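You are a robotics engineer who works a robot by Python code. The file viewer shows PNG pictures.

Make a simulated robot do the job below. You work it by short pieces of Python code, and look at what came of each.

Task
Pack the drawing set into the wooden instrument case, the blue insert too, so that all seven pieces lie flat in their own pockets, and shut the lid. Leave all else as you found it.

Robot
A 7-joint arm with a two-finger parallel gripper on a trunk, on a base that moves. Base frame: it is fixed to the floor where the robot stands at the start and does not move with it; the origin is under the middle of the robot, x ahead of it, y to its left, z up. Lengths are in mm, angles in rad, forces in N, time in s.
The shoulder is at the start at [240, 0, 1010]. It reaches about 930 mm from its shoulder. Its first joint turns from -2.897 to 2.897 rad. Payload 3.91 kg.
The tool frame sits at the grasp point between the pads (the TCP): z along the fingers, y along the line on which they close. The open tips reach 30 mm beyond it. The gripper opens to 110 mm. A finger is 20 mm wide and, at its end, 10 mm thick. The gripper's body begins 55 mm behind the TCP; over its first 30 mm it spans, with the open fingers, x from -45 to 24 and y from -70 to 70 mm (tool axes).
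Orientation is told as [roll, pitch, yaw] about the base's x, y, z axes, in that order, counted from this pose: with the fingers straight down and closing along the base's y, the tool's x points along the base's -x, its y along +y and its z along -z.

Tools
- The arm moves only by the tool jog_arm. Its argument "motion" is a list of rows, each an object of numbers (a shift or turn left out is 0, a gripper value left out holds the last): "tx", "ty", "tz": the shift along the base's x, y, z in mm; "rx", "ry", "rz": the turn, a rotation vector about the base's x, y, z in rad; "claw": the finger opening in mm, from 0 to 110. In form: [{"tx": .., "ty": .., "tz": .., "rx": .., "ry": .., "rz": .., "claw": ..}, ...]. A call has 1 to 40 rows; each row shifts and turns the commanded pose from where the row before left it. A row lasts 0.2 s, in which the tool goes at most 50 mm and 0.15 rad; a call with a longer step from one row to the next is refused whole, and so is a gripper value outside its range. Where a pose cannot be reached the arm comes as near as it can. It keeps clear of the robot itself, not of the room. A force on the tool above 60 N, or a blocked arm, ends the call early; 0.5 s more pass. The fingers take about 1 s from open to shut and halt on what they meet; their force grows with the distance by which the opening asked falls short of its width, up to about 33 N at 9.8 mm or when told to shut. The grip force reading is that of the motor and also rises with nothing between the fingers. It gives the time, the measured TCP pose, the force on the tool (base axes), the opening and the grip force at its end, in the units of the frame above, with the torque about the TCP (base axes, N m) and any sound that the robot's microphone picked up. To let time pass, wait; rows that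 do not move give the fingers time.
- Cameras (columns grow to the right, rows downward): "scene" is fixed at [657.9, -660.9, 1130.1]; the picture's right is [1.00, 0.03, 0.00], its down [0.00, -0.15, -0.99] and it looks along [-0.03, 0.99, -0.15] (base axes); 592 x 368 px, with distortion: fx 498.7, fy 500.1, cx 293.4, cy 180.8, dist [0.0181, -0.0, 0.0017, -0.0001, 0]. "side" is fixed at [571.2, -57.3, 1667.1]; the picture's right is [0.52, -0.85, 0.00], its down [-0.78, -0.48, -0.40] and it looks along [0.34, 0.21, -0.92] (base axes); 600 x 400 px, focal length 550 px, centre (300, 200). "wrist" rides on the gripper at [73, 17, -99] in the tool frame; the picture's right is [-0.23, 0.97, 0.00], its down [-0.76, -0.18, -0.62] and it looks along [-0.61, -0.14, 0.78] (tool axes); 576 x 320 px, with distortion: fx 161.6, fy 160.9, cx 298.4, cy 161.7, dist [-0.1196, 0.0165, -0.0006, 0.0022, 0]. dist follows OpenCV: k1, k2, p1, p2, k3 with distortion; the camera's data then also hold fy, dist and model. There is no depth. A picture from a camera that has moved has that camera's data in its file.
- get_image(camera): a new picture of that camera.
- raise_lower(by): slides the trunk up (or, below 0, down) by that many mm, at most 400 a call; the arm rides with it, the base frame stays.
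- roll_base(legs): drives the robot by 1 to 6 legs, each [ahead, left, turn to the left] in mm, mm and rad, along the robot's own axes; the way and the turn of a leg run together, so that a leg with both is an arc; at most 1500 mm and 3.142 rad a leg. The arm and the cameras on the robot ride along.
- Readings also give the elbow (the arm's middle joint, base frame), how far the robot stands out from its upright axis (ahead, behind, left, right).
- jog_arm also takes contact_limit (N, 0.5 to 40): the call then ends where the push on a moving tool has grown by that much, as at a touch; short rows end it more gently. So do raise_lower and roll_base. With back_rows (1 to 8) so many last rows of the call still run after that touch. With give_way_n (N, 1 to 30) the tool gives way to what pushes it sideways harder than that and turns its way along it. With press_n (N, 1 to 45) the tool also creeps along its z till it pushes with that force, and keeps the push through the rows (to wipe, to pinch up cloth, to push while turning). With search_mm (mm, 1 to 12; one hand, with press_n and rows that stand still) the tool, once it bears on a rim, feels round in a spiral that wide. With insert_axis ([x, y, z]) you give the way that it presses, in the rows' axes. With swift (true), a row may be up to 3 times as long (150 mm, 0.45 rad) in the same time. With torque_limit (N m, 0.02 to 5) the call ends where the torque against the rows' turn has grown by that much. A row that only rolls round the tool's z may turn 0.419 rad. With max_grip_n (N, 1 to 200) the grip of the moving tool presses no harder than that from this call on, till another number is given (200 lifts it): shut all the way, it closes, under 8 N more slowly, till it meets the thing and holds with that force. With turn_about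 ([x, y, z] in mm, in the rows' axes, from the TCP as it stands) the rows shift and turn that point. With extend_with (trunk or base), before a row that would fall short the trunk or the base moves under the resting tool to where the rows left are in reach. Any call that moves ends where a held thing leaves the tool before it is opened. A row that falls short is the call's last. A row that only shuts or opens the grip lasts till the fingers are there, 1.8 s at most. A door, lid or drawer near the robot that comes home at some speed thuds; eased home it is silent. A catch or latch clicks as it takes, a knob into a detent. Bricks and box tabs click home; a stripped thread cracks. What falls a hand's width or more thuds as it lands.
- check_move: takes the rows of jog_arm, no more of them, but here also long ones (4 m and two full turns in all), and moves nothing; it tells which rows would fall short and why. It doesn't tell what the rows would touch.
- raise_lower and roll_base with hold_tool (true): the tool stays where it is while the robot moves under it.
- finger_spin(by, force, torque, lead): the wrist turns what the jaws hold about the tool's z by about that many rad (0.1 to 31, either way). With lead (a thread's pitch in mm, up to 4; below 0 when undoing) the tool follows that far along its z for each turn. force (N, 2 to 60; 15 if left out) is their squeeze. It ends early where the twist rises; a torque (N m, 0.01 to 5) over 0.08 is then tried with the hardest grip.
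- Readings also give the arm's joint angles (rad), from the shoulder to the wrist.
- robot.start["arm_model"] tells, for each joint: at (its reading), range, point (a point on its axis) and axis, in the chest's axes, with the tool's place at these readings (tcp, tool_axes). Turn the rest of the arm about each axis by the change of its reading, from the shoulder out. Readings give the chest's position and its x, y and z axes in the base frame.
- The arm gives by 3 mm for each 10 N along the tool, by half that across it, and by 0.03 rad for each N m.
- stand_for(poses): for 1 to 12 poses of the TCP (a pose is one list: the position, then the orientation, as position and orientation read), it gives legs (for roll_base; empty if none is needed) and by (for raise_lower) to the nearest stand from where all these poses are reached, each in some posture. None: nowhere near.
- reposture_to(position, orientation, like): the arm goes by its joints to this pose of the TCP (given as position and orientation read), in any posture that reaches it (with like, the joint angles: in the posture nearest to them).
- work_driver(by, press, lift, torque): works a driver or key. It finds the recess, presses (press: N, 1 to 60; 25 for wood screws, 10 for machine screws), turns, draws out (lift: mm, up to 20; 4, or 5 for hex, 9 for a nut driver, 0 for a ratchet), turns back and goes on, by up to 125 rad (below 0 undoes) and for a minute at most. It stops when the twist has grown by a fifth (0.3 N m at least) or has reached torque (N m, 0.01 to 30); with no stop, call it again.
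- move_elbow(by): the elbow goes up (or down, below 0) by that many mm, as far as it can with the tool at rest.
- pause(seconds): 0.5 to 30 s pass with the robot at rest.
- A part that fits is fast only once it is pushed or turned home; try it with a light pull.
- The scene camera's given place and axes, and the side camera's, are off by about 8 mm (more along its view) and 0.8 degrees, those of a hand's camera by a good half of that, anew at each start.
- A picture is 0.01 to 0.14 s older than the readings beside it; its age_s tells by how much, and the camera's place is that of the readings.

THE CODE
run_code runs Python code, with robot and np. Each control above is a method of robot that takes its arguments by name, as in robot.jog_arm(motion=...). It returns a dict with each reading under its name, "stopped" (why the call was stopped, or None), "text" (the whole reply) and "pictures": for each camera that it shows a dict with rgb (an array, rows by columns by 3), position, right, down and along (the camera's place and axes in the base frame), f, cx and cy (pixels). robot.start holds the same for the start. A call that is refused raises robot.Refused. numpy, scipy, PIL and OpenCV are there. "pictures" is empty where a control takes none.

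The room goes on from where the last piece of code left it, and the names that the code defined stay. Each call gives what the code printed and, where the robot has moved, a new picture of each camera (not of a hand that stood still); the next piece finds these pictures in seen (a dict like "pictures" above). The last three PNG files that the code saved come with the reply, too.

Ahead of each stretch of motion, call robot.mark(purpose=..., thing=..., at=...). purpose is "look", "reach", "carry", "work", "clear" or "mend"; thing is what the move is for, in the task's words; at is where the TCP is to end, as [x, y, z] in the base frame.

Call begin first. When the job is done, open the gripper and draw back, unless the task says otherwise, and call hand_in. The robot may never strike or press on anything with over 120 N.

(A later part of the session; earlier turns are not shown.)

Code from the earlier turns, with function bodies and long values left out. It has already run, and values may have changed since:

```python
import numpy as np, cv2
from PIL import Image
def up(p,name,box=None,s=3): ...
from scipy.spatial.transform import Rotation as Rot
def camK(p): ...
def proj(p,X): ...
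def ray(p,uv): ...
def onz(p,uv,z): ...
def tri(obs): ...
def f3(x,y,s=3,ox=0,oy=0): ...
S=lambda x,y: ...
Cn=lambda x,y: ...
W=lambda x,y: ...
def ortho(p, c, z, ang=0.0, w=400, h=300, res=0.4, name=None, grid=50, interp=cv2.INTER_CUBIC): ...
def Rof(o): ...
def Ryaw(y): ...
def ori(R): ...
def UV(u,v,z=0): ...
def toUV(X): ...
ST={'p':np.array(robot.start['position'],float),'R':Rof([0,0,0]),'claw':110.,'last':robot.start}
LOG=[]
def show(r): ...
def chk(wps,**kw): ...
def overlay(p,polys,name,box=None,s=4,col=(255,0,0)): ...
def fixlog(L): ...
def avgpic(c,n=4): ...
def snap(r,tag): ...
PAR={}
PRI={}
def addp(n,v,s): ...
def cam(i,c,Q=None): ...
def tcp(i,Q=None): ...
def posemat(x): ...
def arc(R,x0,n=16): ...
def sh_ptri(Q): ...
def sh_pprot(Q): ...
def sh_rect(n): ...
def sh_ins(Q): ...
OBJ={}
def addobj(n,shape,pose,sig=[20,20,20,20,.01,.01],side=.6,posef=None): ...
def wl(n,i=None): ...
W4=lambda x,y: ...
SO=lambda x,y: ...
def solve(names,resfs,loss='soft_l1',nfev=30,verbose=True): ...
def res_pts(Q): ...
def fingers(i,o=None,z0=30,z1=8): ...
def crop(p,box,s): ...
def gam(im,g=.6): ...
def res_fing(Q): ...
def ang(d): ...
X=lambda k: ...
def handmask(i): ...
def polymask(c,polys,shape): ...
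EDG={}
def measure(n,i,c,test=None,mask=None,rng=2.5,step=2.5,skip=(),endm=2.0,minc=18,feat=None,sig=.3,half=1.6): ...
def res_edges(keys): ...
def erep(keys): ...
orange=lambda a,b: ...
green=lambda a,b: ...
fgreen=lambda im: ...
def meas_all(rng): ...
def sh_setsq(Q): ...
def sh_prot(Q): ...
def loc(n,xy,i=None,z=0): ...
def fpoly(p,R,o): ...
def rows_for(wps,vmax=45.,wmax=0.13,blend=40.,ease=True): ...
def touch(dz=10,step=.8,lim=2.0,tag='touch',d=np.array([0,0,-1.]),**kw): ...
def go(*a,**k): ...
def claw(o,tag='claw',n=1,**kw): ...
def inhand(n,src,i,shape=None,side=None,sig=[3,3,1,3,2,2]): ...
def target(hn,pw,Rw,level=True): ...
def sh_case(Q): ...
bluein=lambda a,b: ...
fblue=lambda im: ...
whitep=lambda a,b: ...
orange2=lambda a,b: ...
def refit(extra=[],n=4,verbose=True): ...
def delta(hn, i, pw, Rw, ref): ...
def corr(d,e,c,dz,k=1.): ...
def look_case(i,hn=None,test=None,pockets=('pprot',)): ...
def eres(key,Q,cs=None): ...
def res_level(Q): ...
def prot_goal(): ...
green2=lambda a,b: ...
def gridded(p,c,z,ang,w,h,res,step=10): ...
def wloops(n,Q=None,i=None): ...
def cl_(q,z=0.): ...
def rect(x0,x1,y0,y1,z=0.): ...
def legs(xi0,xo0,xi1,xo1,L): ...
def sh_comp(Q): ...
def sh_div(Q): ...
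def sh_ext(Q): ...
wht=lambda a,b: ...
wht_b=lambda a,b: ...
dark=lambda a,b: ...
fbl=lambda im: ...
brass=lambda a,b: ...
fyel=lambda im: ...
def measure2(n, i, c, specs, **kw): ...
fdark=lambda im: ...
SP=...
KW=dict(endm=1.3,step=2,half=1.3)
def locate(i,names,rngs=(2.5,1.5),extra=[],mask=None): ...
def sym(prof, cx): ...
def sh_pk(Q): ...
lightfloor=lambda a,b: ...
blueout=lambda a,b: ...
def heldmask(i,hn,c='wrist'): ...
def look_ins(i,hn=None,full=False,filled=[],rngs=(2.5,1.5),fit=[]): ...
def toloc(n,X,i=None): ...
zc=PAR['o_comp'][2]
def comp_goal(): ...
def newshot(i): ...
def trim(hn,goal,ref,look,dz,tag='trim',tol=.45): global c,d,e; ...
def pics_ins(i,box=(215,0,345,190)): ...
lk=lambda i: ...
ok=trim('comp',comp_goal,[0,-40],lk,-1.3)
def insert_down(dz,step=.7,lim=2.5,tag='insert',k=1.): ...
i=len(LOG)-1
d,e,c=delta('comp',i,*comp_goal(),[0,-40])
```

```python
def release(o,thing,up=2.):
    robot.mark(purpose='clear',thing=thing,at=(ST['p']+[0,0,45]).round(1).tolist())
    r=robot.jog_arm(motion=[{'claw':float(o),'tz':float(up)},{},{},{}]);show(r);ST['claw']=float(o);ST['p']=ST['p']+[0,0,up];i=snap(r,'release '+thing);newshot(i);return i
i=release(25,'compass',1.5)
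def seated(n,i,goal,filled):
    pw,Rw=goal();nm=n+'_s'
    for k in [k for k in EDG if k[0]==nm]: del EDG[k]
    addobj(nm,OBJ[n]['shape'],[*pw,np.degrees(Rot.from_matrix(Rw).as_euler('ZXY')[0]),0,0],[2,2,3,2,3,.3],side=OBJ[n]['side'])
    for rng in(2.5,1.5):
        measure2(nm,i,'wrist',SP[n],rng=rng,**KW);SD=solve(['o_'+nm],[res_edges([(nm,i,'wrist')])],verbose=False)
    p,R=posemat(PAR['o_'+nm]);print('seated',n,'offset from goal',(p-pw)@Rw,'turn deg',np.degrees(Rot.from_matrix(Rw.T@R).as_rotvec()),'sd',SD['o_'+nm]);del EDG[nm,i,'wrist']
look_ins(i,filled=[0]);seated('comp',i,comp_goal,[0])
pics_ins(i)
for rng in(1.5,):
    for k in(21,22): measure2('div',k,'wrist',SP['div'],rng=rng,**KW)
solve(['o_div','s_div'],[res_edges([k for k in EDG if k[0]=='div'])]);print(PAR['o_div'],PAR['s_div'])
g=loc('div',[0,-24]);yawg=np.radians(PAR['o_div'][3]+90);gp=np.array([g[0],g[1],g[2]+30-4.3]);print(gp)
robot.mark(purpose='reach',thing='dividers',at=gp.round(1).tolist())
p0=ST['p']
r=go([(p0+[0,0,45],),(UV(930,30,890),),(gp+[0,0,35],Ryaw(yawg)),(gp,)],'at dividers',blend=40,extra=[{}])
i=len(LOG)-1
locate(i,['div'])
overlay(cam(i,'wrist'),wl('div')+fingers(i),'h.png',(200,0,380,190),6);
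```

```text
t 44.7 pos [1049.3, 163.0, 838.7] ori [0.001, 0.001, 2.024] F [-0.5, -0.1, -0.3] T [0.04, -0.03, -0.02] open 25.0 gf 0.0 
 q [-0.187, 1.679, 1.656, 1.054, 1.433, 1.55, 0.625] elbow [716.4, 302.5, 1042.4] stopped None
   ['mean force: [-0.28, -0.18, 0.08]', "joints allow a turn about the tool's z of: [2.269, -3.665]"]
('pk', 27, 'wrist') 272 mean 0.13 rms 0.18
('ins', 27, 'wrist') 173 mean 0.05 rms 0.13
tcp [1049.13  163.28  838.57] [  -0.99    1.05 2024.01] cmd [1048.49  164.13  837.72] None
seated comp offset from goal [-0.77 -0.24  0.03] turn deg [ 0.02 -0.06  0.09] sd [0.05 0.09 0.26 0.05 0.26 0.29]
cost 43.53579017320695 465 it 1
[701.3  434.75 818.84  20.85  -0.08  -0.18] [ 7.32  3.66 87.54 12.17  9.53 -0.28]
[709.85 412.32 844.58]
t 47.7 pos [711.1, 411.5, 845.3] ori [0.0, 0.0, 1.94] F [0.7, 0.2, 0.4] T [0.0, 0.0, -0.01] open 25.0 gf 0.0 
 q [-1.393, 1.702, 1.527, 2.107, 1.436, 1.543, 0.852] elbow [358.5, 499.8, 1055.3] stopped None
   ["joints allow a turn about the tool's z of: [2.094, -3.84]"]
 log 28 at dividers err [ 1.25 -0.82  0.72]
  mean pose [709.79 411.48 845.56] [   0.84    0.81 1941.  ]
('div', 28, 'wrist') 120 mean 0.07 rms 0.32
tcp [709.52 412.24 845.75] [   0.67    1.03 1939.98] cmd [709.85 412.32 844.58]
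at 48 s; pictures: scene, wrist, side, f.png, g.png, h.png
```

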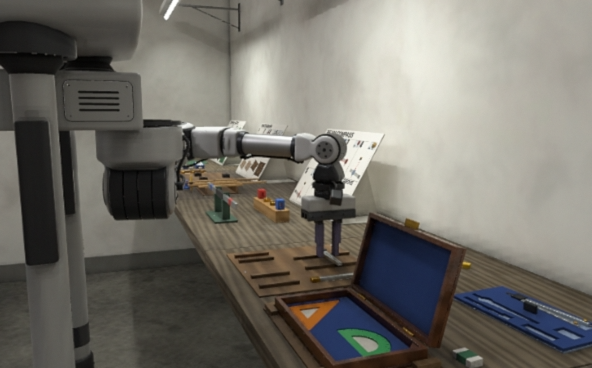

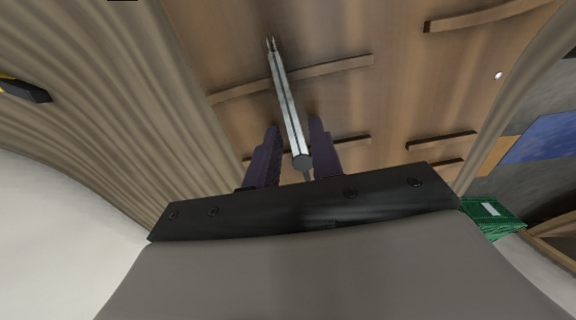

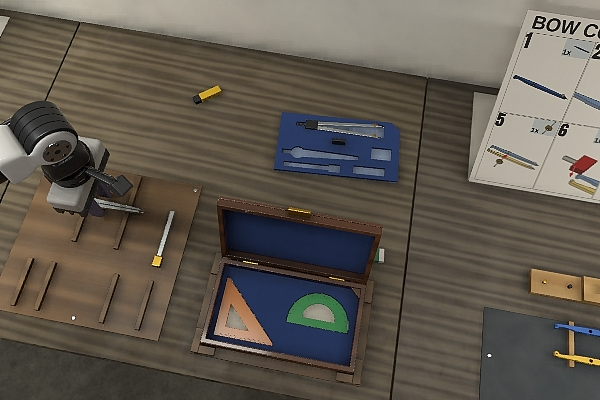

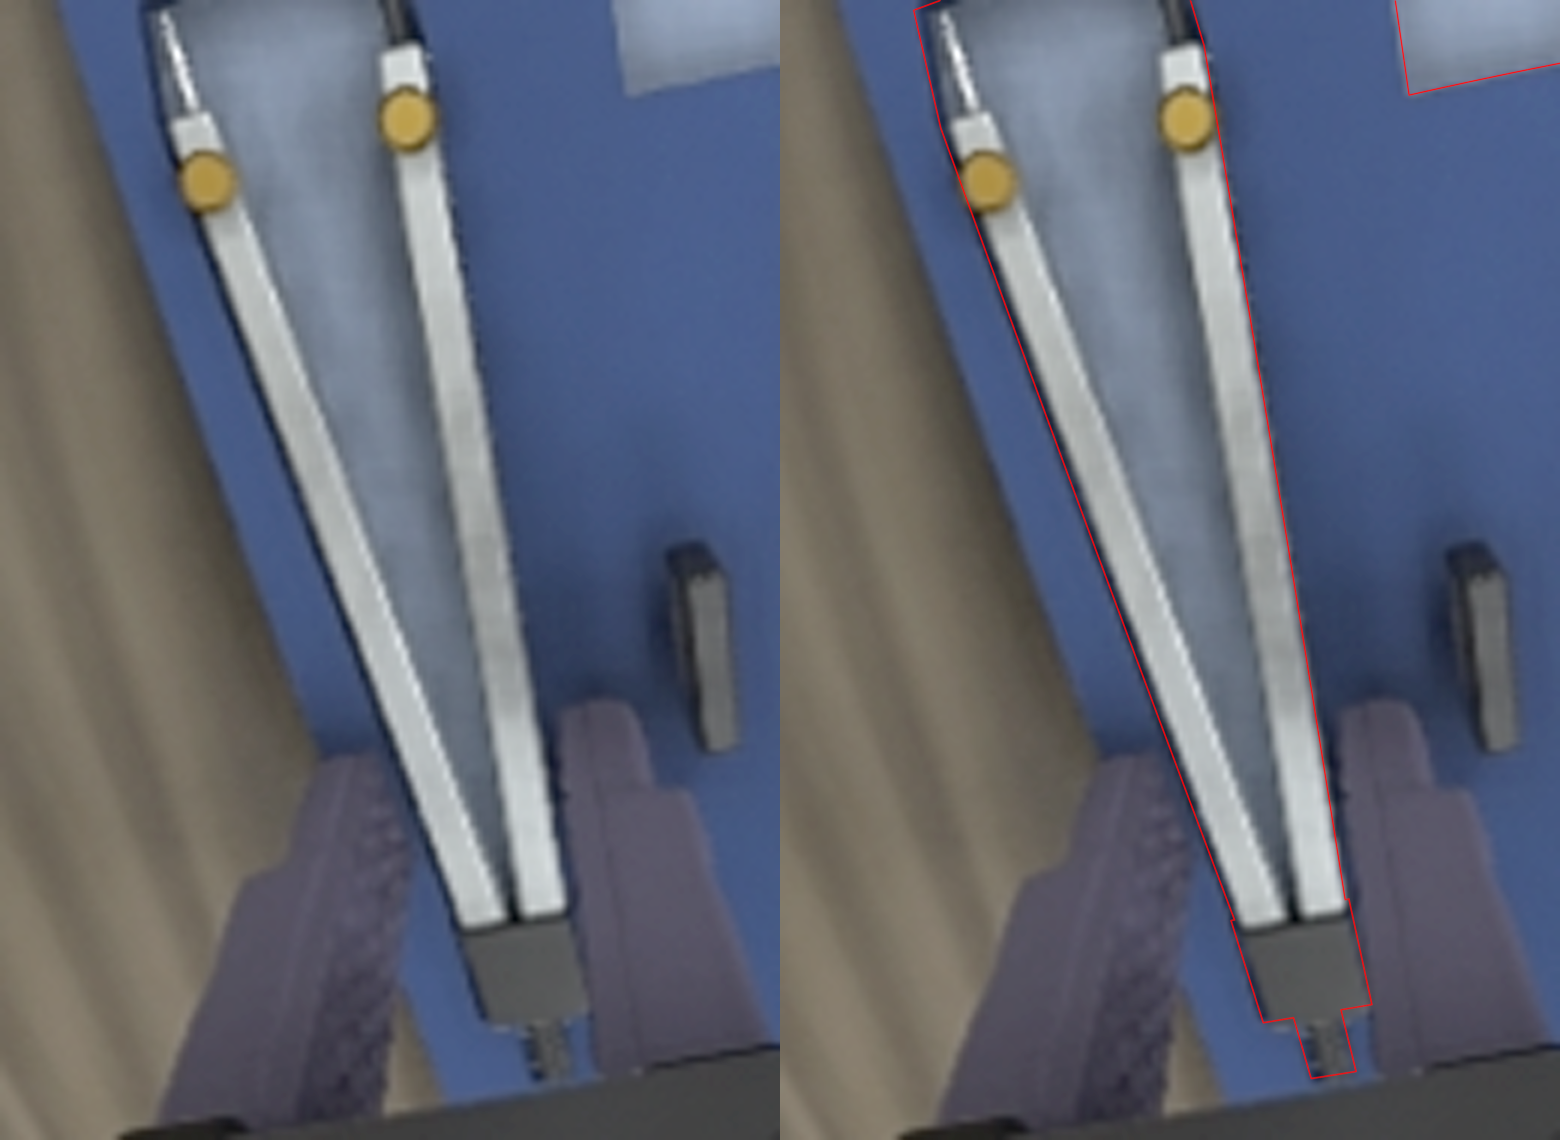

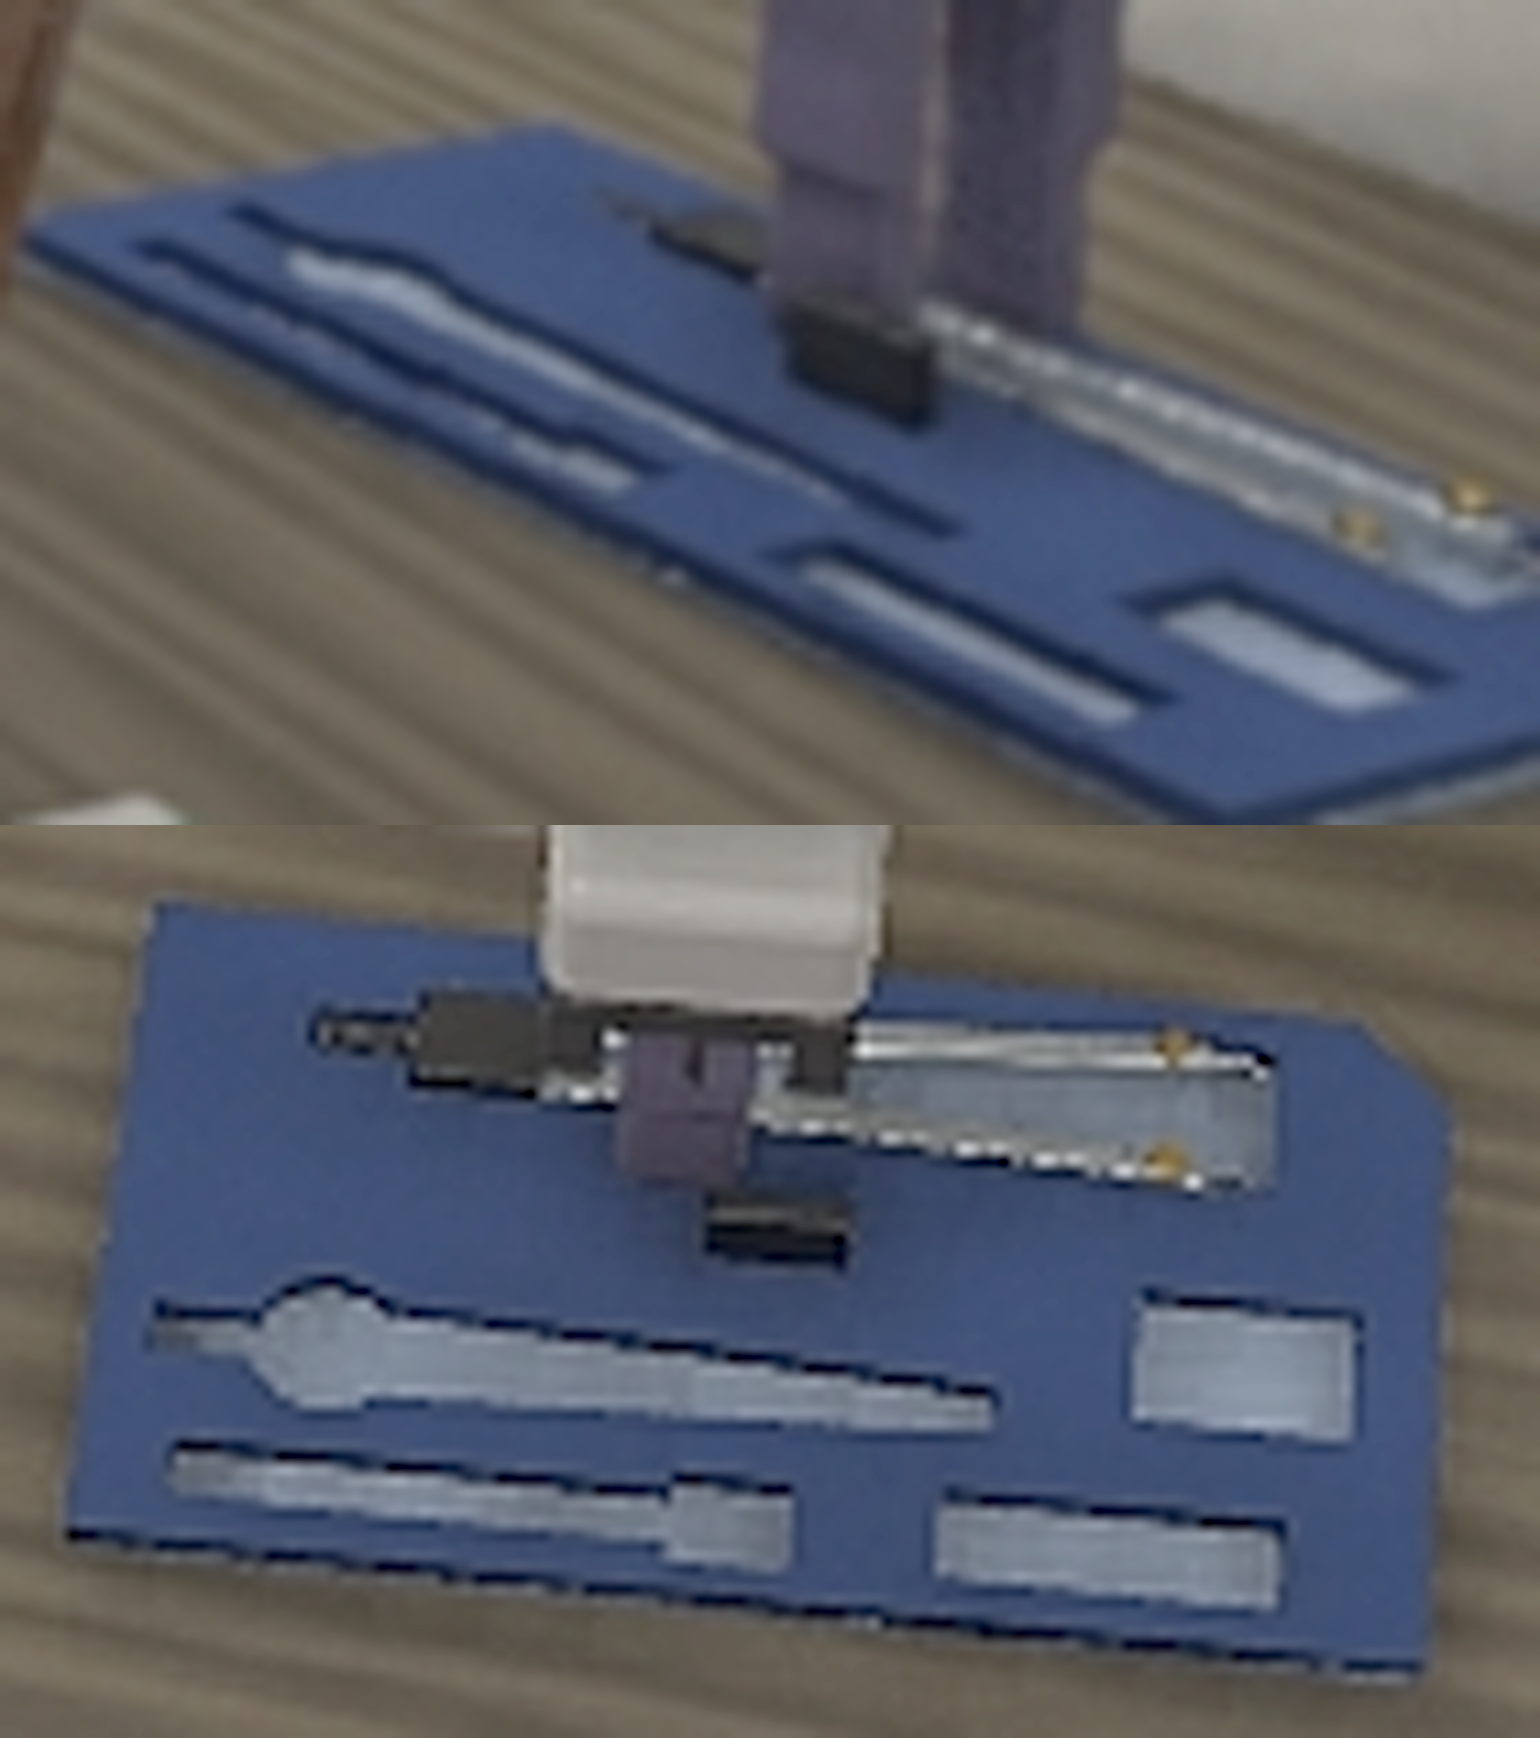

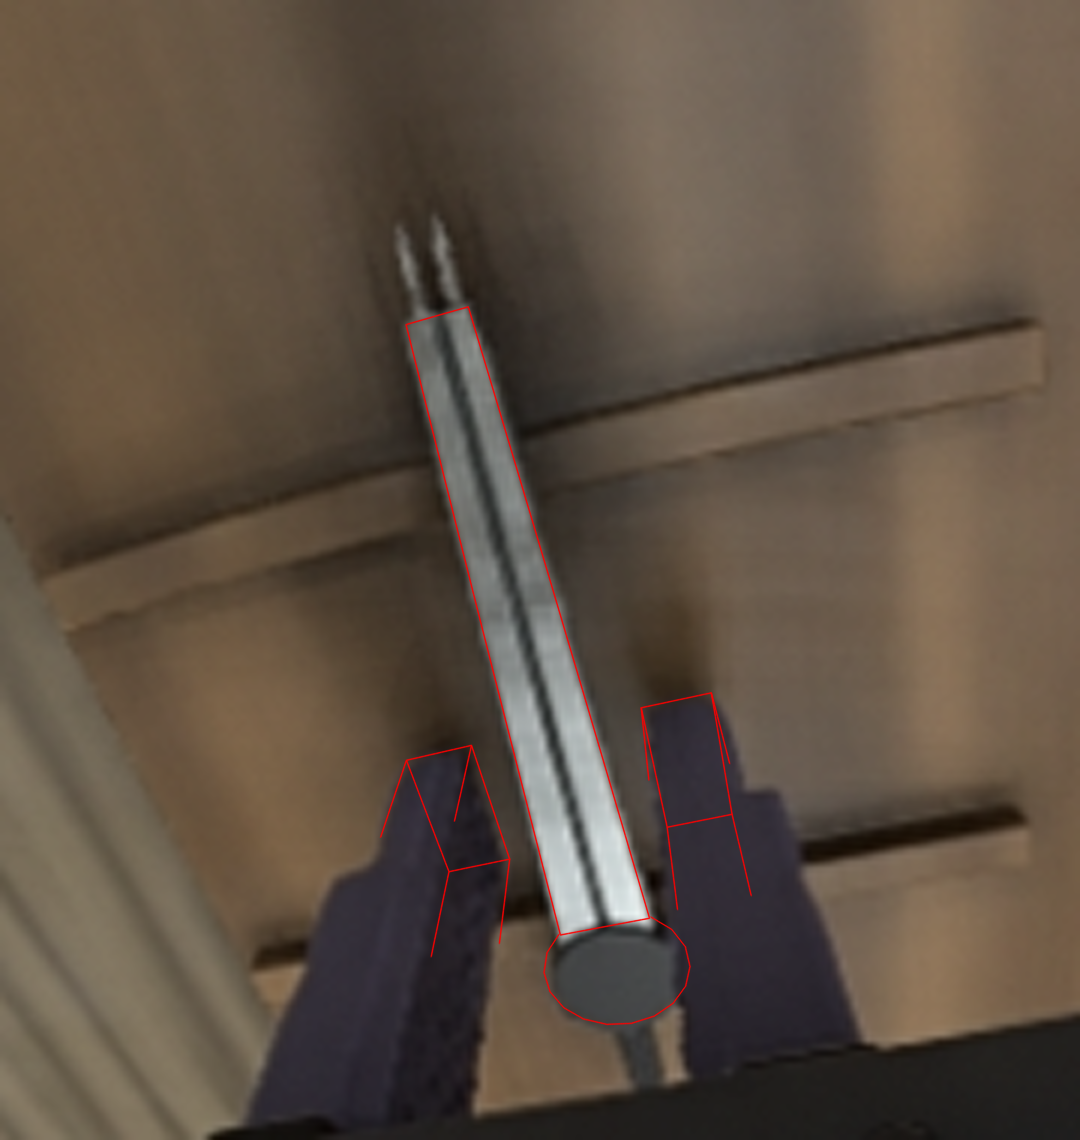

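```python
r=robot.jog_arm(motion=[{'tz':-.7},{'claw':0.},{}],max_grip_n=20);show(r);ST['claw']=0.;ST['p']=ST['p']+[0,0,-.7];i=snap(r,'grip dividers');newshot(i)
def rectview(i,n,cxy,z,w,h,res=.1,c='wrist',step=5):
    p,R=OBJ[n]['posef'](PAR,i);a=np.arctan2(R[1,0],R[0,0]);cw=p+R@np.array([*cxy,z])
    im,tp,txy=ortho(cam(i,c),cw,cw[2],a,w,h,res);im=gam(im,.75).copy()
    for y in np.arange(np.ceil((cxy[1]-w/2)/step)*step,cxy[1]+w/2,step):
        x=int(round(im.shape[1]/2-.5-(y-cxy[1])/res));cv2.line(im,(x,0),(x,8),(255,255,0),1);cv2.line(im,(x,im.shape[0]-12),(x,im.shape[0]),(255,255,0),1);cv2.putText(im,'%d'%y,(x-10,20),0,.38,(255,255,0),1)
    for x in np.arange(np.ceil((cxy[0]-h/2)/step)*step,cxy[0]+h/2,step):
        y=int(round(im.shape[0]/2-.5-(x-cxy[0])/res));cv2.line(im,(0,y),(8,y),(255,255,0),1);cv2.putText(im,'%d'%x,(10,y+4),0,.38,(255,255,0),1)
    return im
Image.fromarray(np.vstack([rectview(28,'div',(0,-30),0,155,30),rectview(28,'div',(0,-30),-3.5,155,30),rectview(27,'ins',(-21,31),0,155,32),rectview(24,'ins',(-21,31),0,155,32),rectview(23,'ins',(-21,31),0,155,32),rectview(0,'ins',(-21,31),0,155,32,c='side')])).save('f.png')
```

```text
t 49.0 pos [710.8, 411.5, 844.7] ori [0.002, -0.002, 1.942] F [-0.6, 0.4, 0.8] T [0.0, -0.01, -0.01] open 13.0 gf 17.9 
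 q [-1.391, 1.702, 1.529, 2.107, 1.438, 1.541, 0.852] elbow [361.8, 502.6, 1054.6] stopped None
   ['mean force: [-0.41, 0.07, 0.15]', "joints allow a turn about the tool's z of: [2.094, -3.84]"]
at 49 s; pictures: scene, wrist, side, f.png
```

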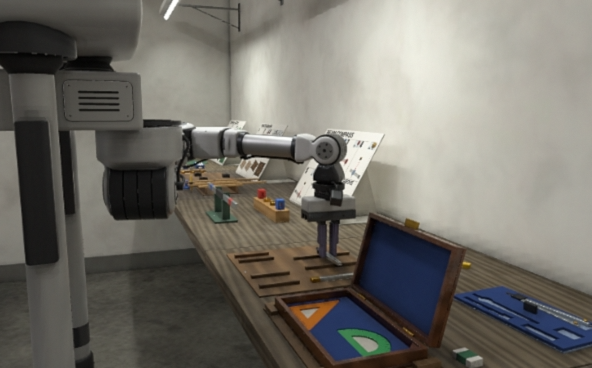

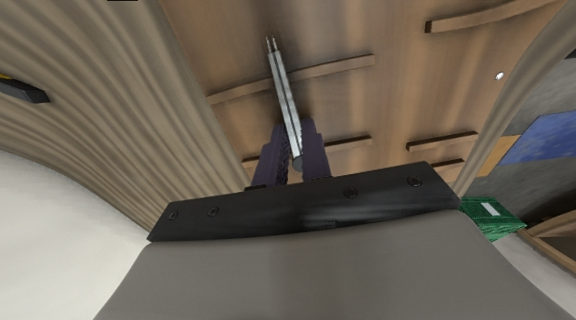

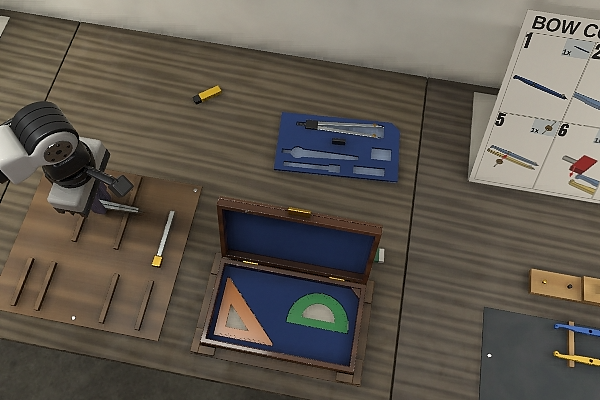

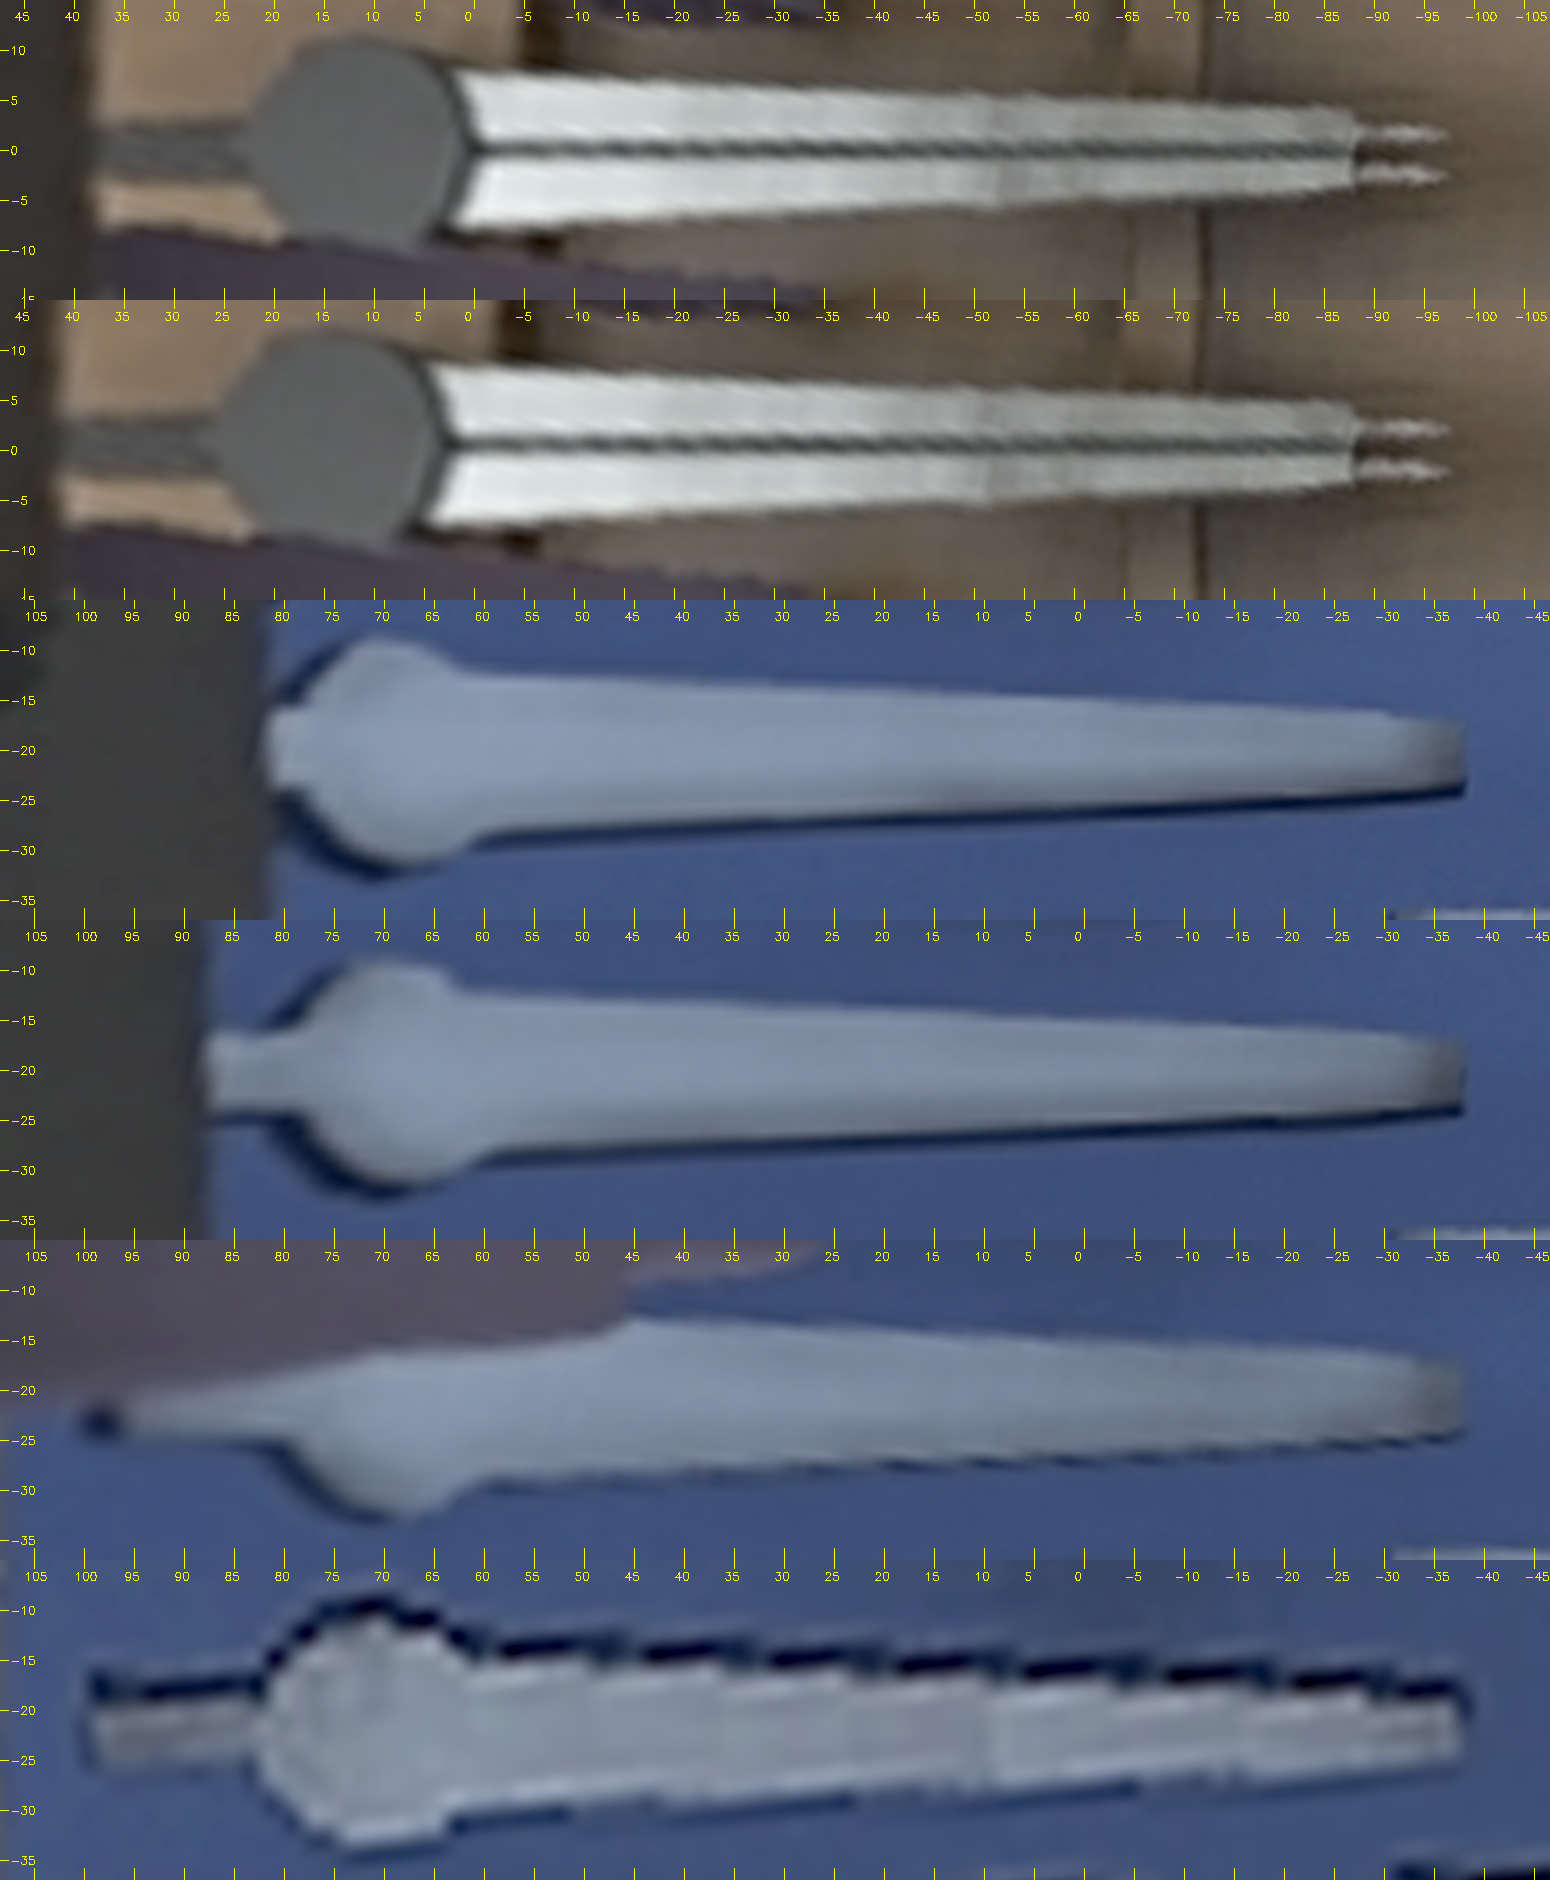

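```python
def sh_div(Q):
    xo0,xo1,L,R,cy,hz=Q['s_div'];a=np.linspace(-np.pi/2-.6,-np.pi/2+.6,3)
    b=np.linspace(-.9,np.pi+.9,15)
    return [(cl_([[-xo1,-L],[xo1,-L],[xo0,0],[-xo0,0]]),7),(np.c_[11.2*np.cos(a),10.5+11.2*np.sin(a),np.zeros(3)],8),(np.c_[11*np.cos(b),10.5+11*np.sin(b),np.full(15,1.3)],8)]
OBJ['div']['shape']=sh_div
SP['div']=[([0],wht_b,fbl,[(0,2)]),([1],lambda a,b:b.mean()>a.mean()+40,fbl,[])]
for k in [k for k in EDG if k[0]=='div']:
    if k[1] in(20,21,22,28,0): measure2('div',k[1],k[2],SP['div'],rng=1.5,**KW)
    else: EDG[k]=EDG[k][(EDG[k][:,0]==0)&(EDG[k][:,1]!=2)]
PRI['s_div']=(np.array([7.3,3.66,87.8,11,10.5,1.3]),np.array([1,1,.15,1,1,1]))
solve(['o_div','s_div','dp28'],[res_edges([k for k in EDG if k[0]=='div'])]);print(PAR['o_div'],PAR['s_div'],tcp(28)[0]);erep([k for k in EDG if k[0]=='div'])
i=29;PAR['dp29']=np.r_[tcp(28)[0]+[0,0,-.6]-LOG[29]['p'],0,0,0]
inhand('div','div',i,sig=[.7,1.5,.4,2,.4,.4])
for rng in(2.5,1.5):
    measure2('div_h',i,'wrist',SP['div'],rng=rng,**KW);solve(['h_div'],[res_edges([('div_h',i,'wrist')])],verbose=False)
erep([('div_h',i,'wrist')]);print(PRI['h_div'][0],PAR['h_div'])
# the insert's pose as last seen
def div_goal(): return loc('ins',[-21.,60.5],z=2),posemat(PAR['o_ins'])[1]
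pT,RT=target('div',*div_goal());print(pT,toUV(pT),ori(RT))
robot.mark(purpose='carry',thing='dividers',at=pT.round(1).tolist())
p0=ST['p']
r=go([(p0+[0,0,40],),(UV(930,30,890),),(pT+[0,0,45],RT),(pT+[0,0,9],)],'over dividers pocket',blend=40,extra=[{}])
i=len(LOG)-1
lk=lambda i:look_ins(i,'div',filled=[0])
lk(i);d,e,c=delta('div',i,*div_goal(),[0,-35])
pics_ins(i,(225,0,365,190))
```

```text
cost 100.40626846295488 569 it 2
[701.26 434.93 818.82  20.84  -0.09  -0.32] [ 7.25  3.68 87.76 11.   10.5   1.3 ] [709.48 412.25 846.08]
('div', 20, 'wrist') 63 mean 0.06 rms 0.08
('div', 12, 'wrist') 42 mean -0.02 rms 0.07
('div', 13, 'wrist') 39 mean -0.02 rms 0.07
('div', 3, 'wrist') 61 mean -0.04 rms 0.10
('div', 0, 'side') 50 mean -0.03 rms 0.27
('div', 21, 'wrist') 86 mean -0.02 rms 0.08
('div', 22, 'wrist') 97 mean -0.03 rms 0.09
('div', 28, 'wrist') 113 mean 0.03 rms 0.23
('div_h', 29, 'wrist') 65 mean -0.04 rms 0.14
[ 24.09  -0.63 -26.68 -90.46  -0.15  -0.42] [ 24.44  -0.37 -26.43 -90.54  -0.37  -0.48]
[988.31 155.14 837.24] [ 978.33 -209.    837.24] [0.   0.   2.02]
t 51.8 pos [990.8, 154.1, 846.5] ori [-0.002, 0.0, 2.024] F [0.3, 0.3, -1.1] T [0.01, -0.01, 0.0] open 13.0 gf 17.3 
 q [-0.339, 1.724, 1.642, 1.384, 1.408, 1.529, 0.449] elbow [685.6, 348.9, 1060.3] stopped None
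   ["joints allow a turn about the tool's z of: [2.443, -3.491]"]
 log 30 over dividers pocket err [ 2.49 -1.04  0.26]
  mean pose [989.48 153.83 846.24] [  -1.43    0.07 2023.65]
('pk', 30, 'wrist') 101 mean -0.08 rms 0.20
('ins', 30, 'wrist') 203 mean -0.02 rms 0.13
('div_h', 30, 'wrist') 63 mean -0.01 rms 0.21
tcp [990.57 153.11 846.86] [  -1.9    -1.24 2024.82] cmd [988.31 155.14 846.24] [ 24.47  -0.29 -26.43 -90.53  -0.32  -0.48]
delta at ref [-2.24  1.98 -9.8 ] turn mrad [-0.57 11.18 -2.42]
at 52 s; pictures: scene, wrist, side, f.png, g.png
```

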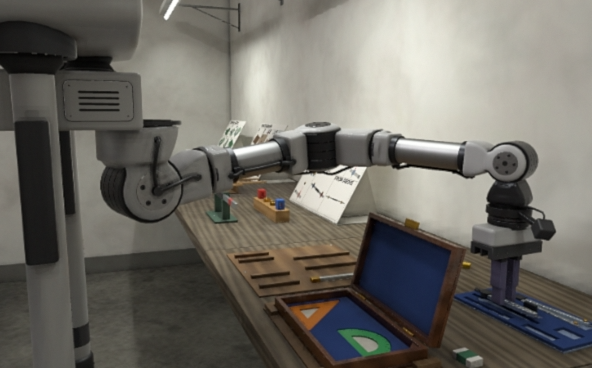

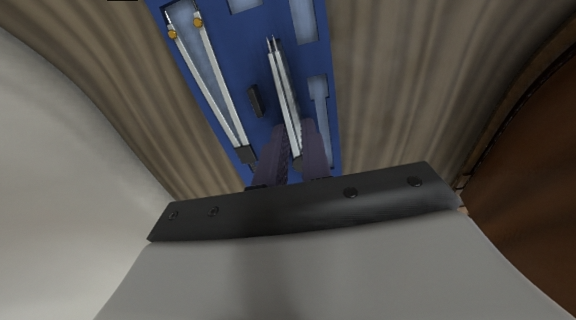

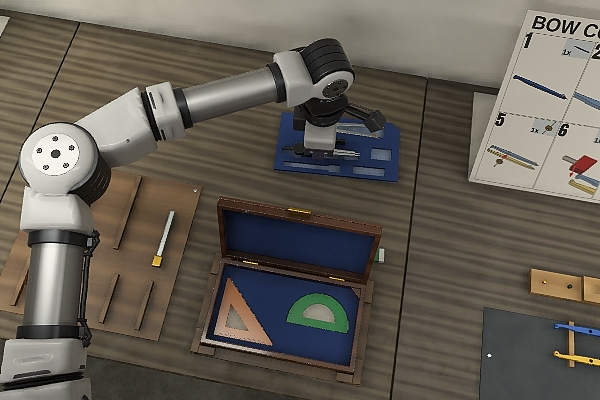

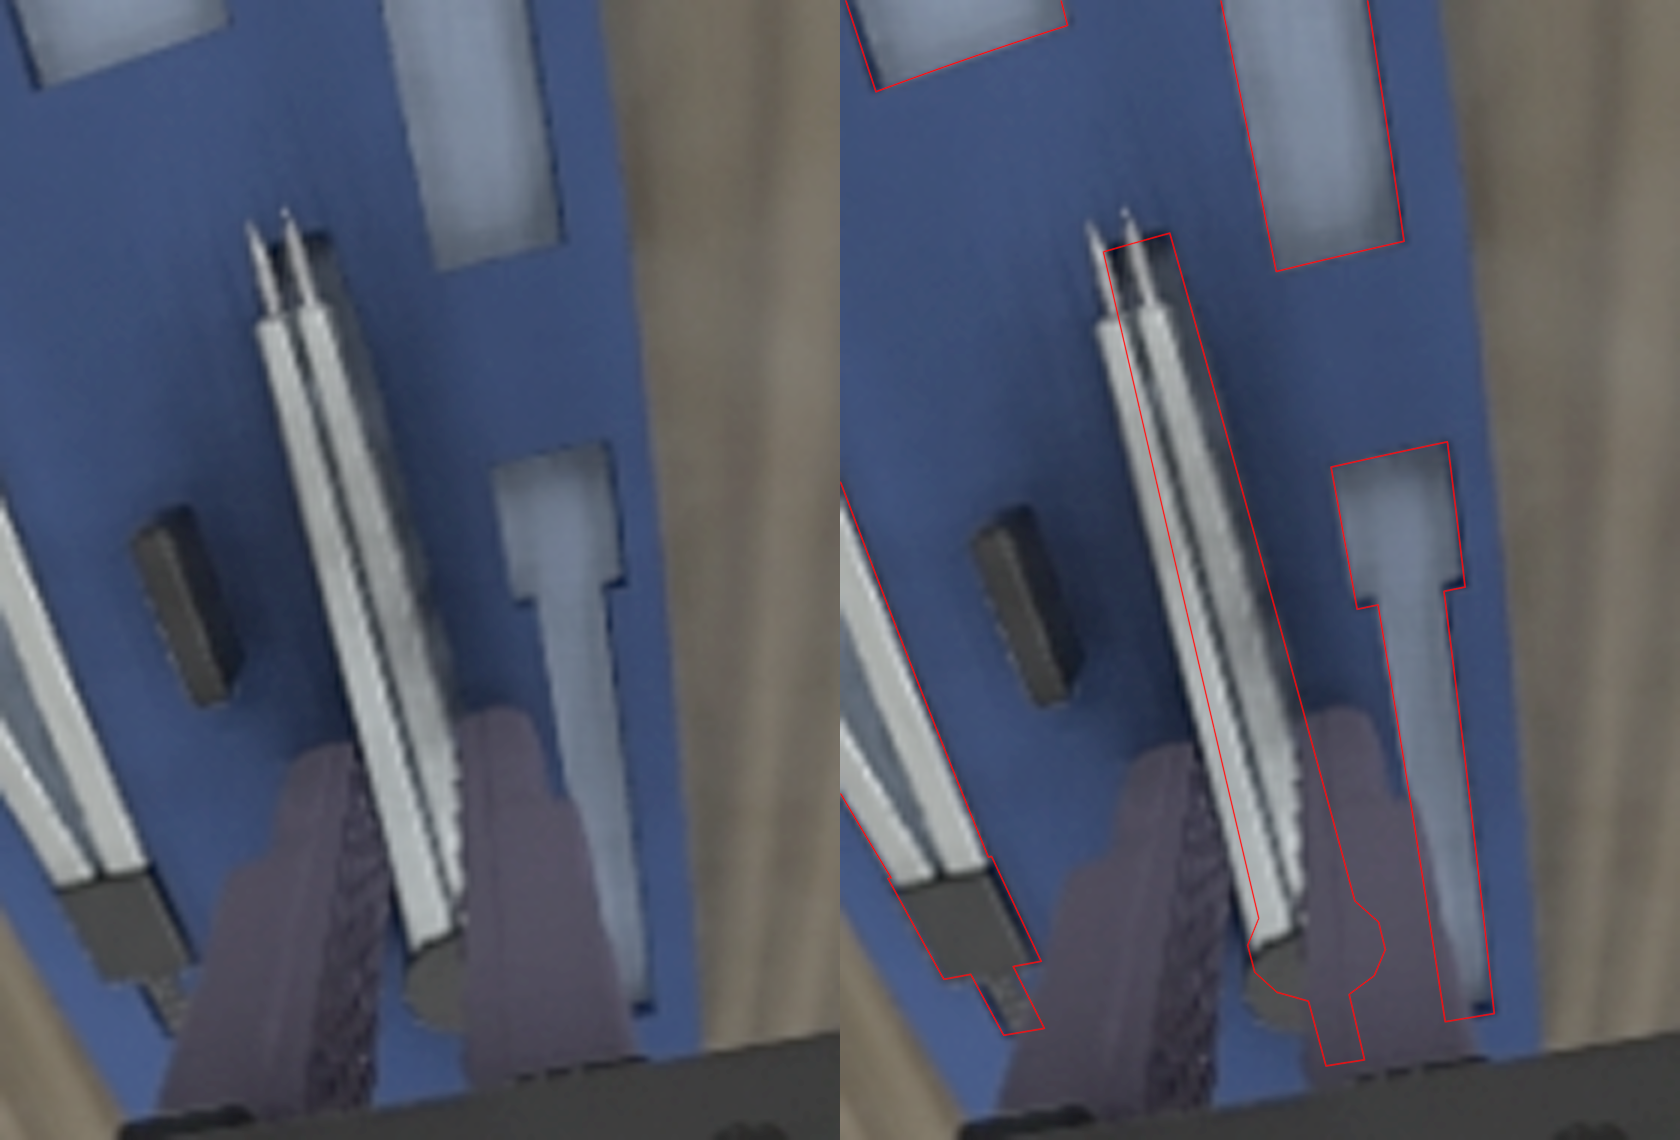

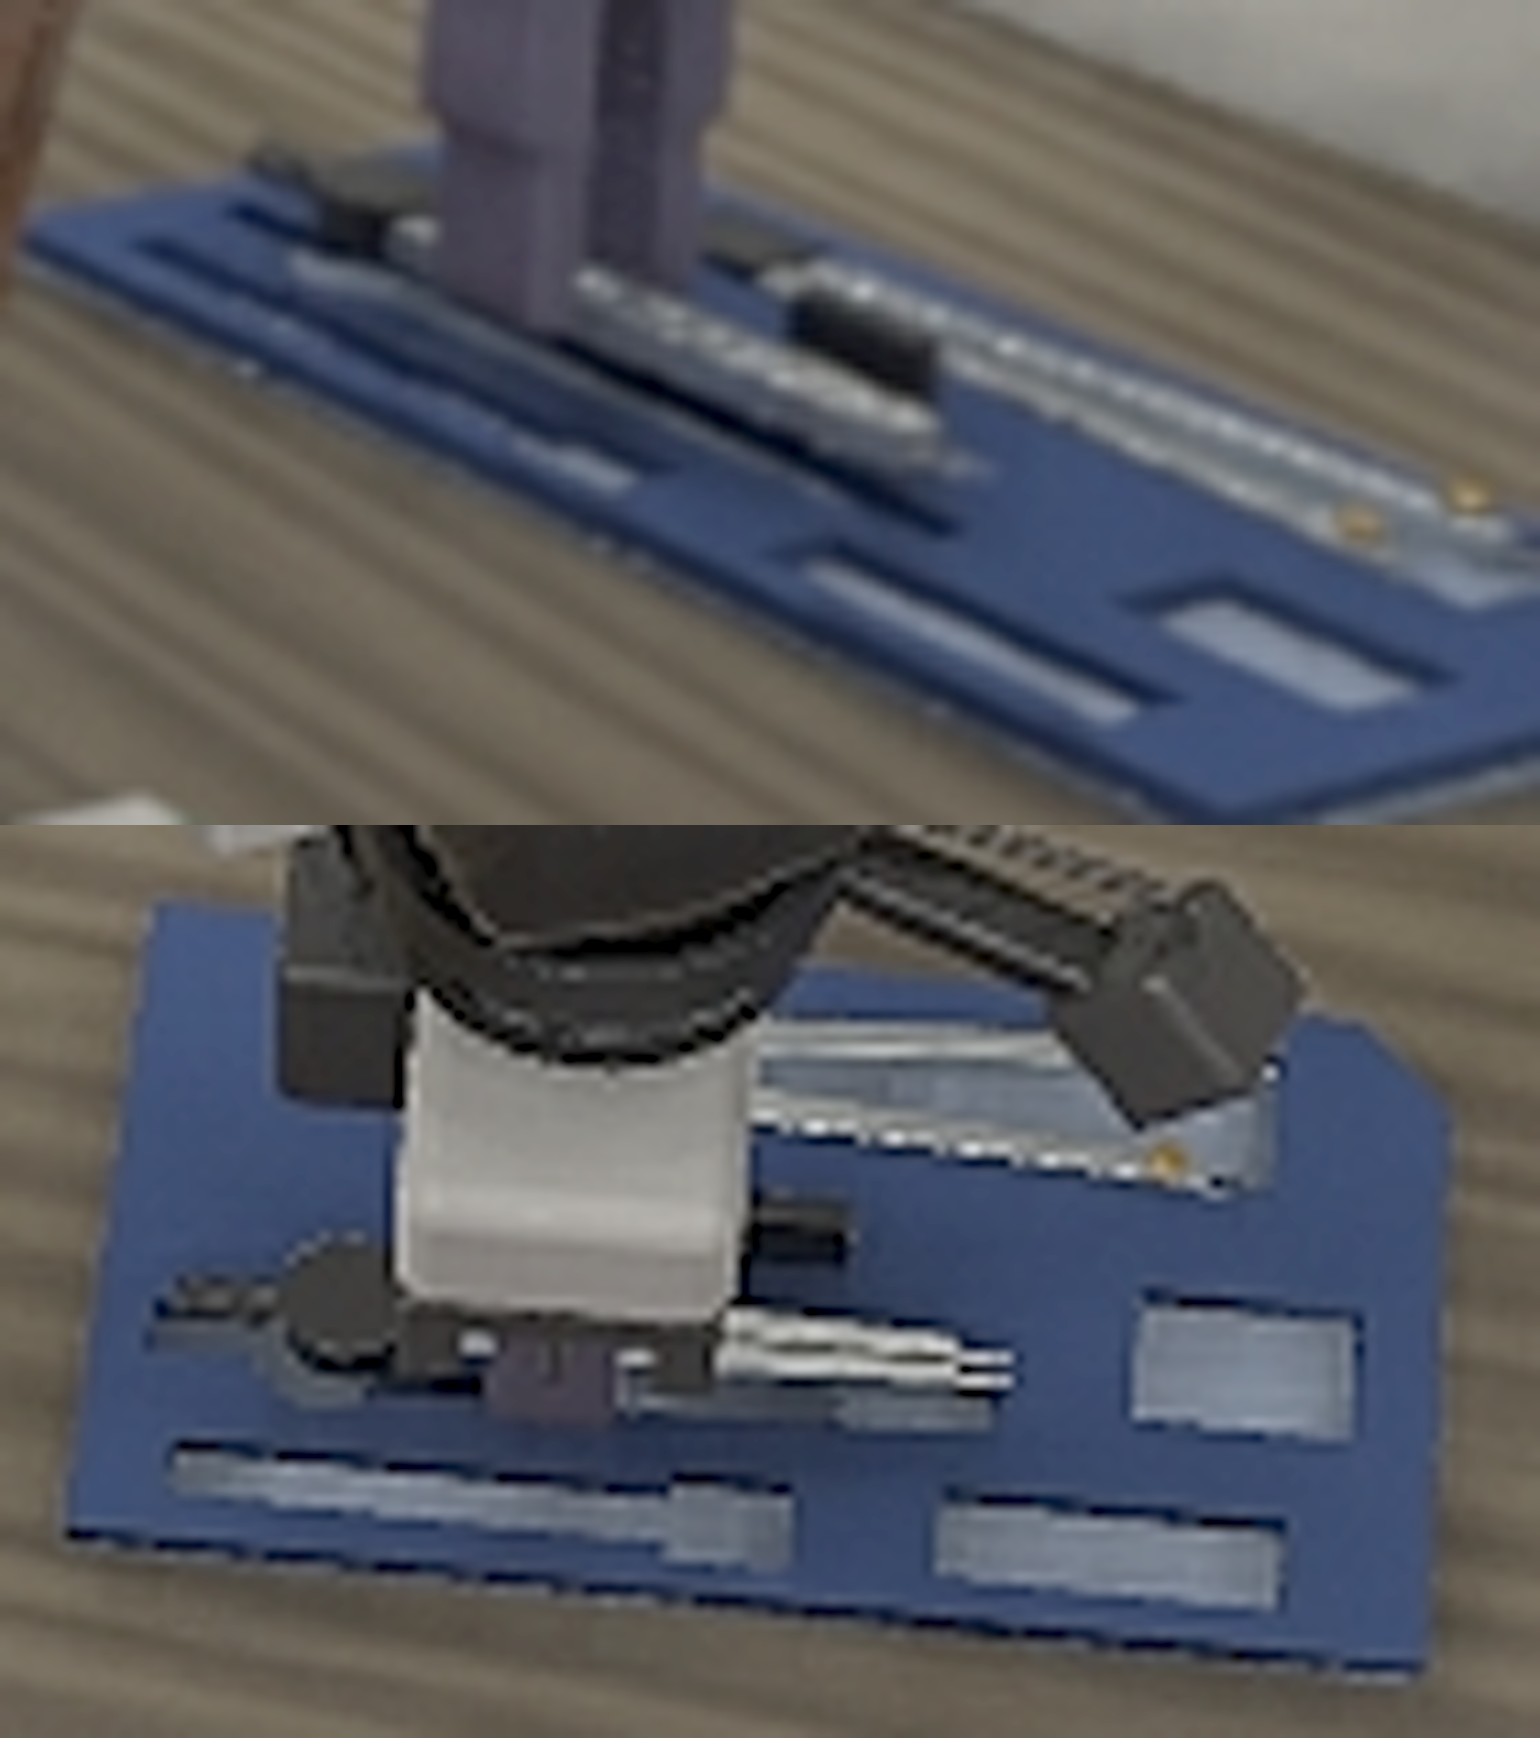

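```python
ok=trim('div',div_goal,[0,-35],lk,d[2]+6.5,tol=1.0)
if ok:
    r=insert_down(6.3,k=.7);i=len(LOG)-1;lk(i);d,e,c=delta('div',i,*div_goal(),[0,-35])
pics_ins(len(LOG)-1,(225,0,365,190))
```

```text
t 52.7 pos [988.2, 155.6, 843.3] ori [0.0, 0.0, 2.024] F [0.0, -1.0, 0.6] T [0.02, 0.0, -0.01] open 13.0 gf 17.3 
 q [-0.351, 1.723, 1.644, 1.4, 1.41, 1.525, 0.445] elbow [683.6, 354.7, 1058.7] stopped None
   ['mean force: [-0.03, -0.06, -0.18]', "joints allow a turn about the tool's z of: [2.443, -3.491]"]
 log 31 trim err [ 2.1  -1.53  0.35]
  mean pose [987.06 155.68 843.21] [   0.16    0.3  2024.  ]
('pk', 31, 'wrist') 90 mean -0.11 rms 0.25
('ins', 31, 'wrist') 202 mean -0.01 rms 0.12
('div_h', 31, 'wrist') 65 mean -0.02 rms 0.17
tcp [987.03 156.34 843.9 ] [   0.8    -1.84 2025.36] cmd [986.1  157.13 842.95] [ 24.48  -0.25 -26.41 -90.53  -0.34  -0.5 ]
delta at ref [ 1.41 -1.24 -6.86] turn mrad [ 0.33  8.99 -3.04]
at 53 s; pictures: scene, wrist, side, f.png, g.png
```

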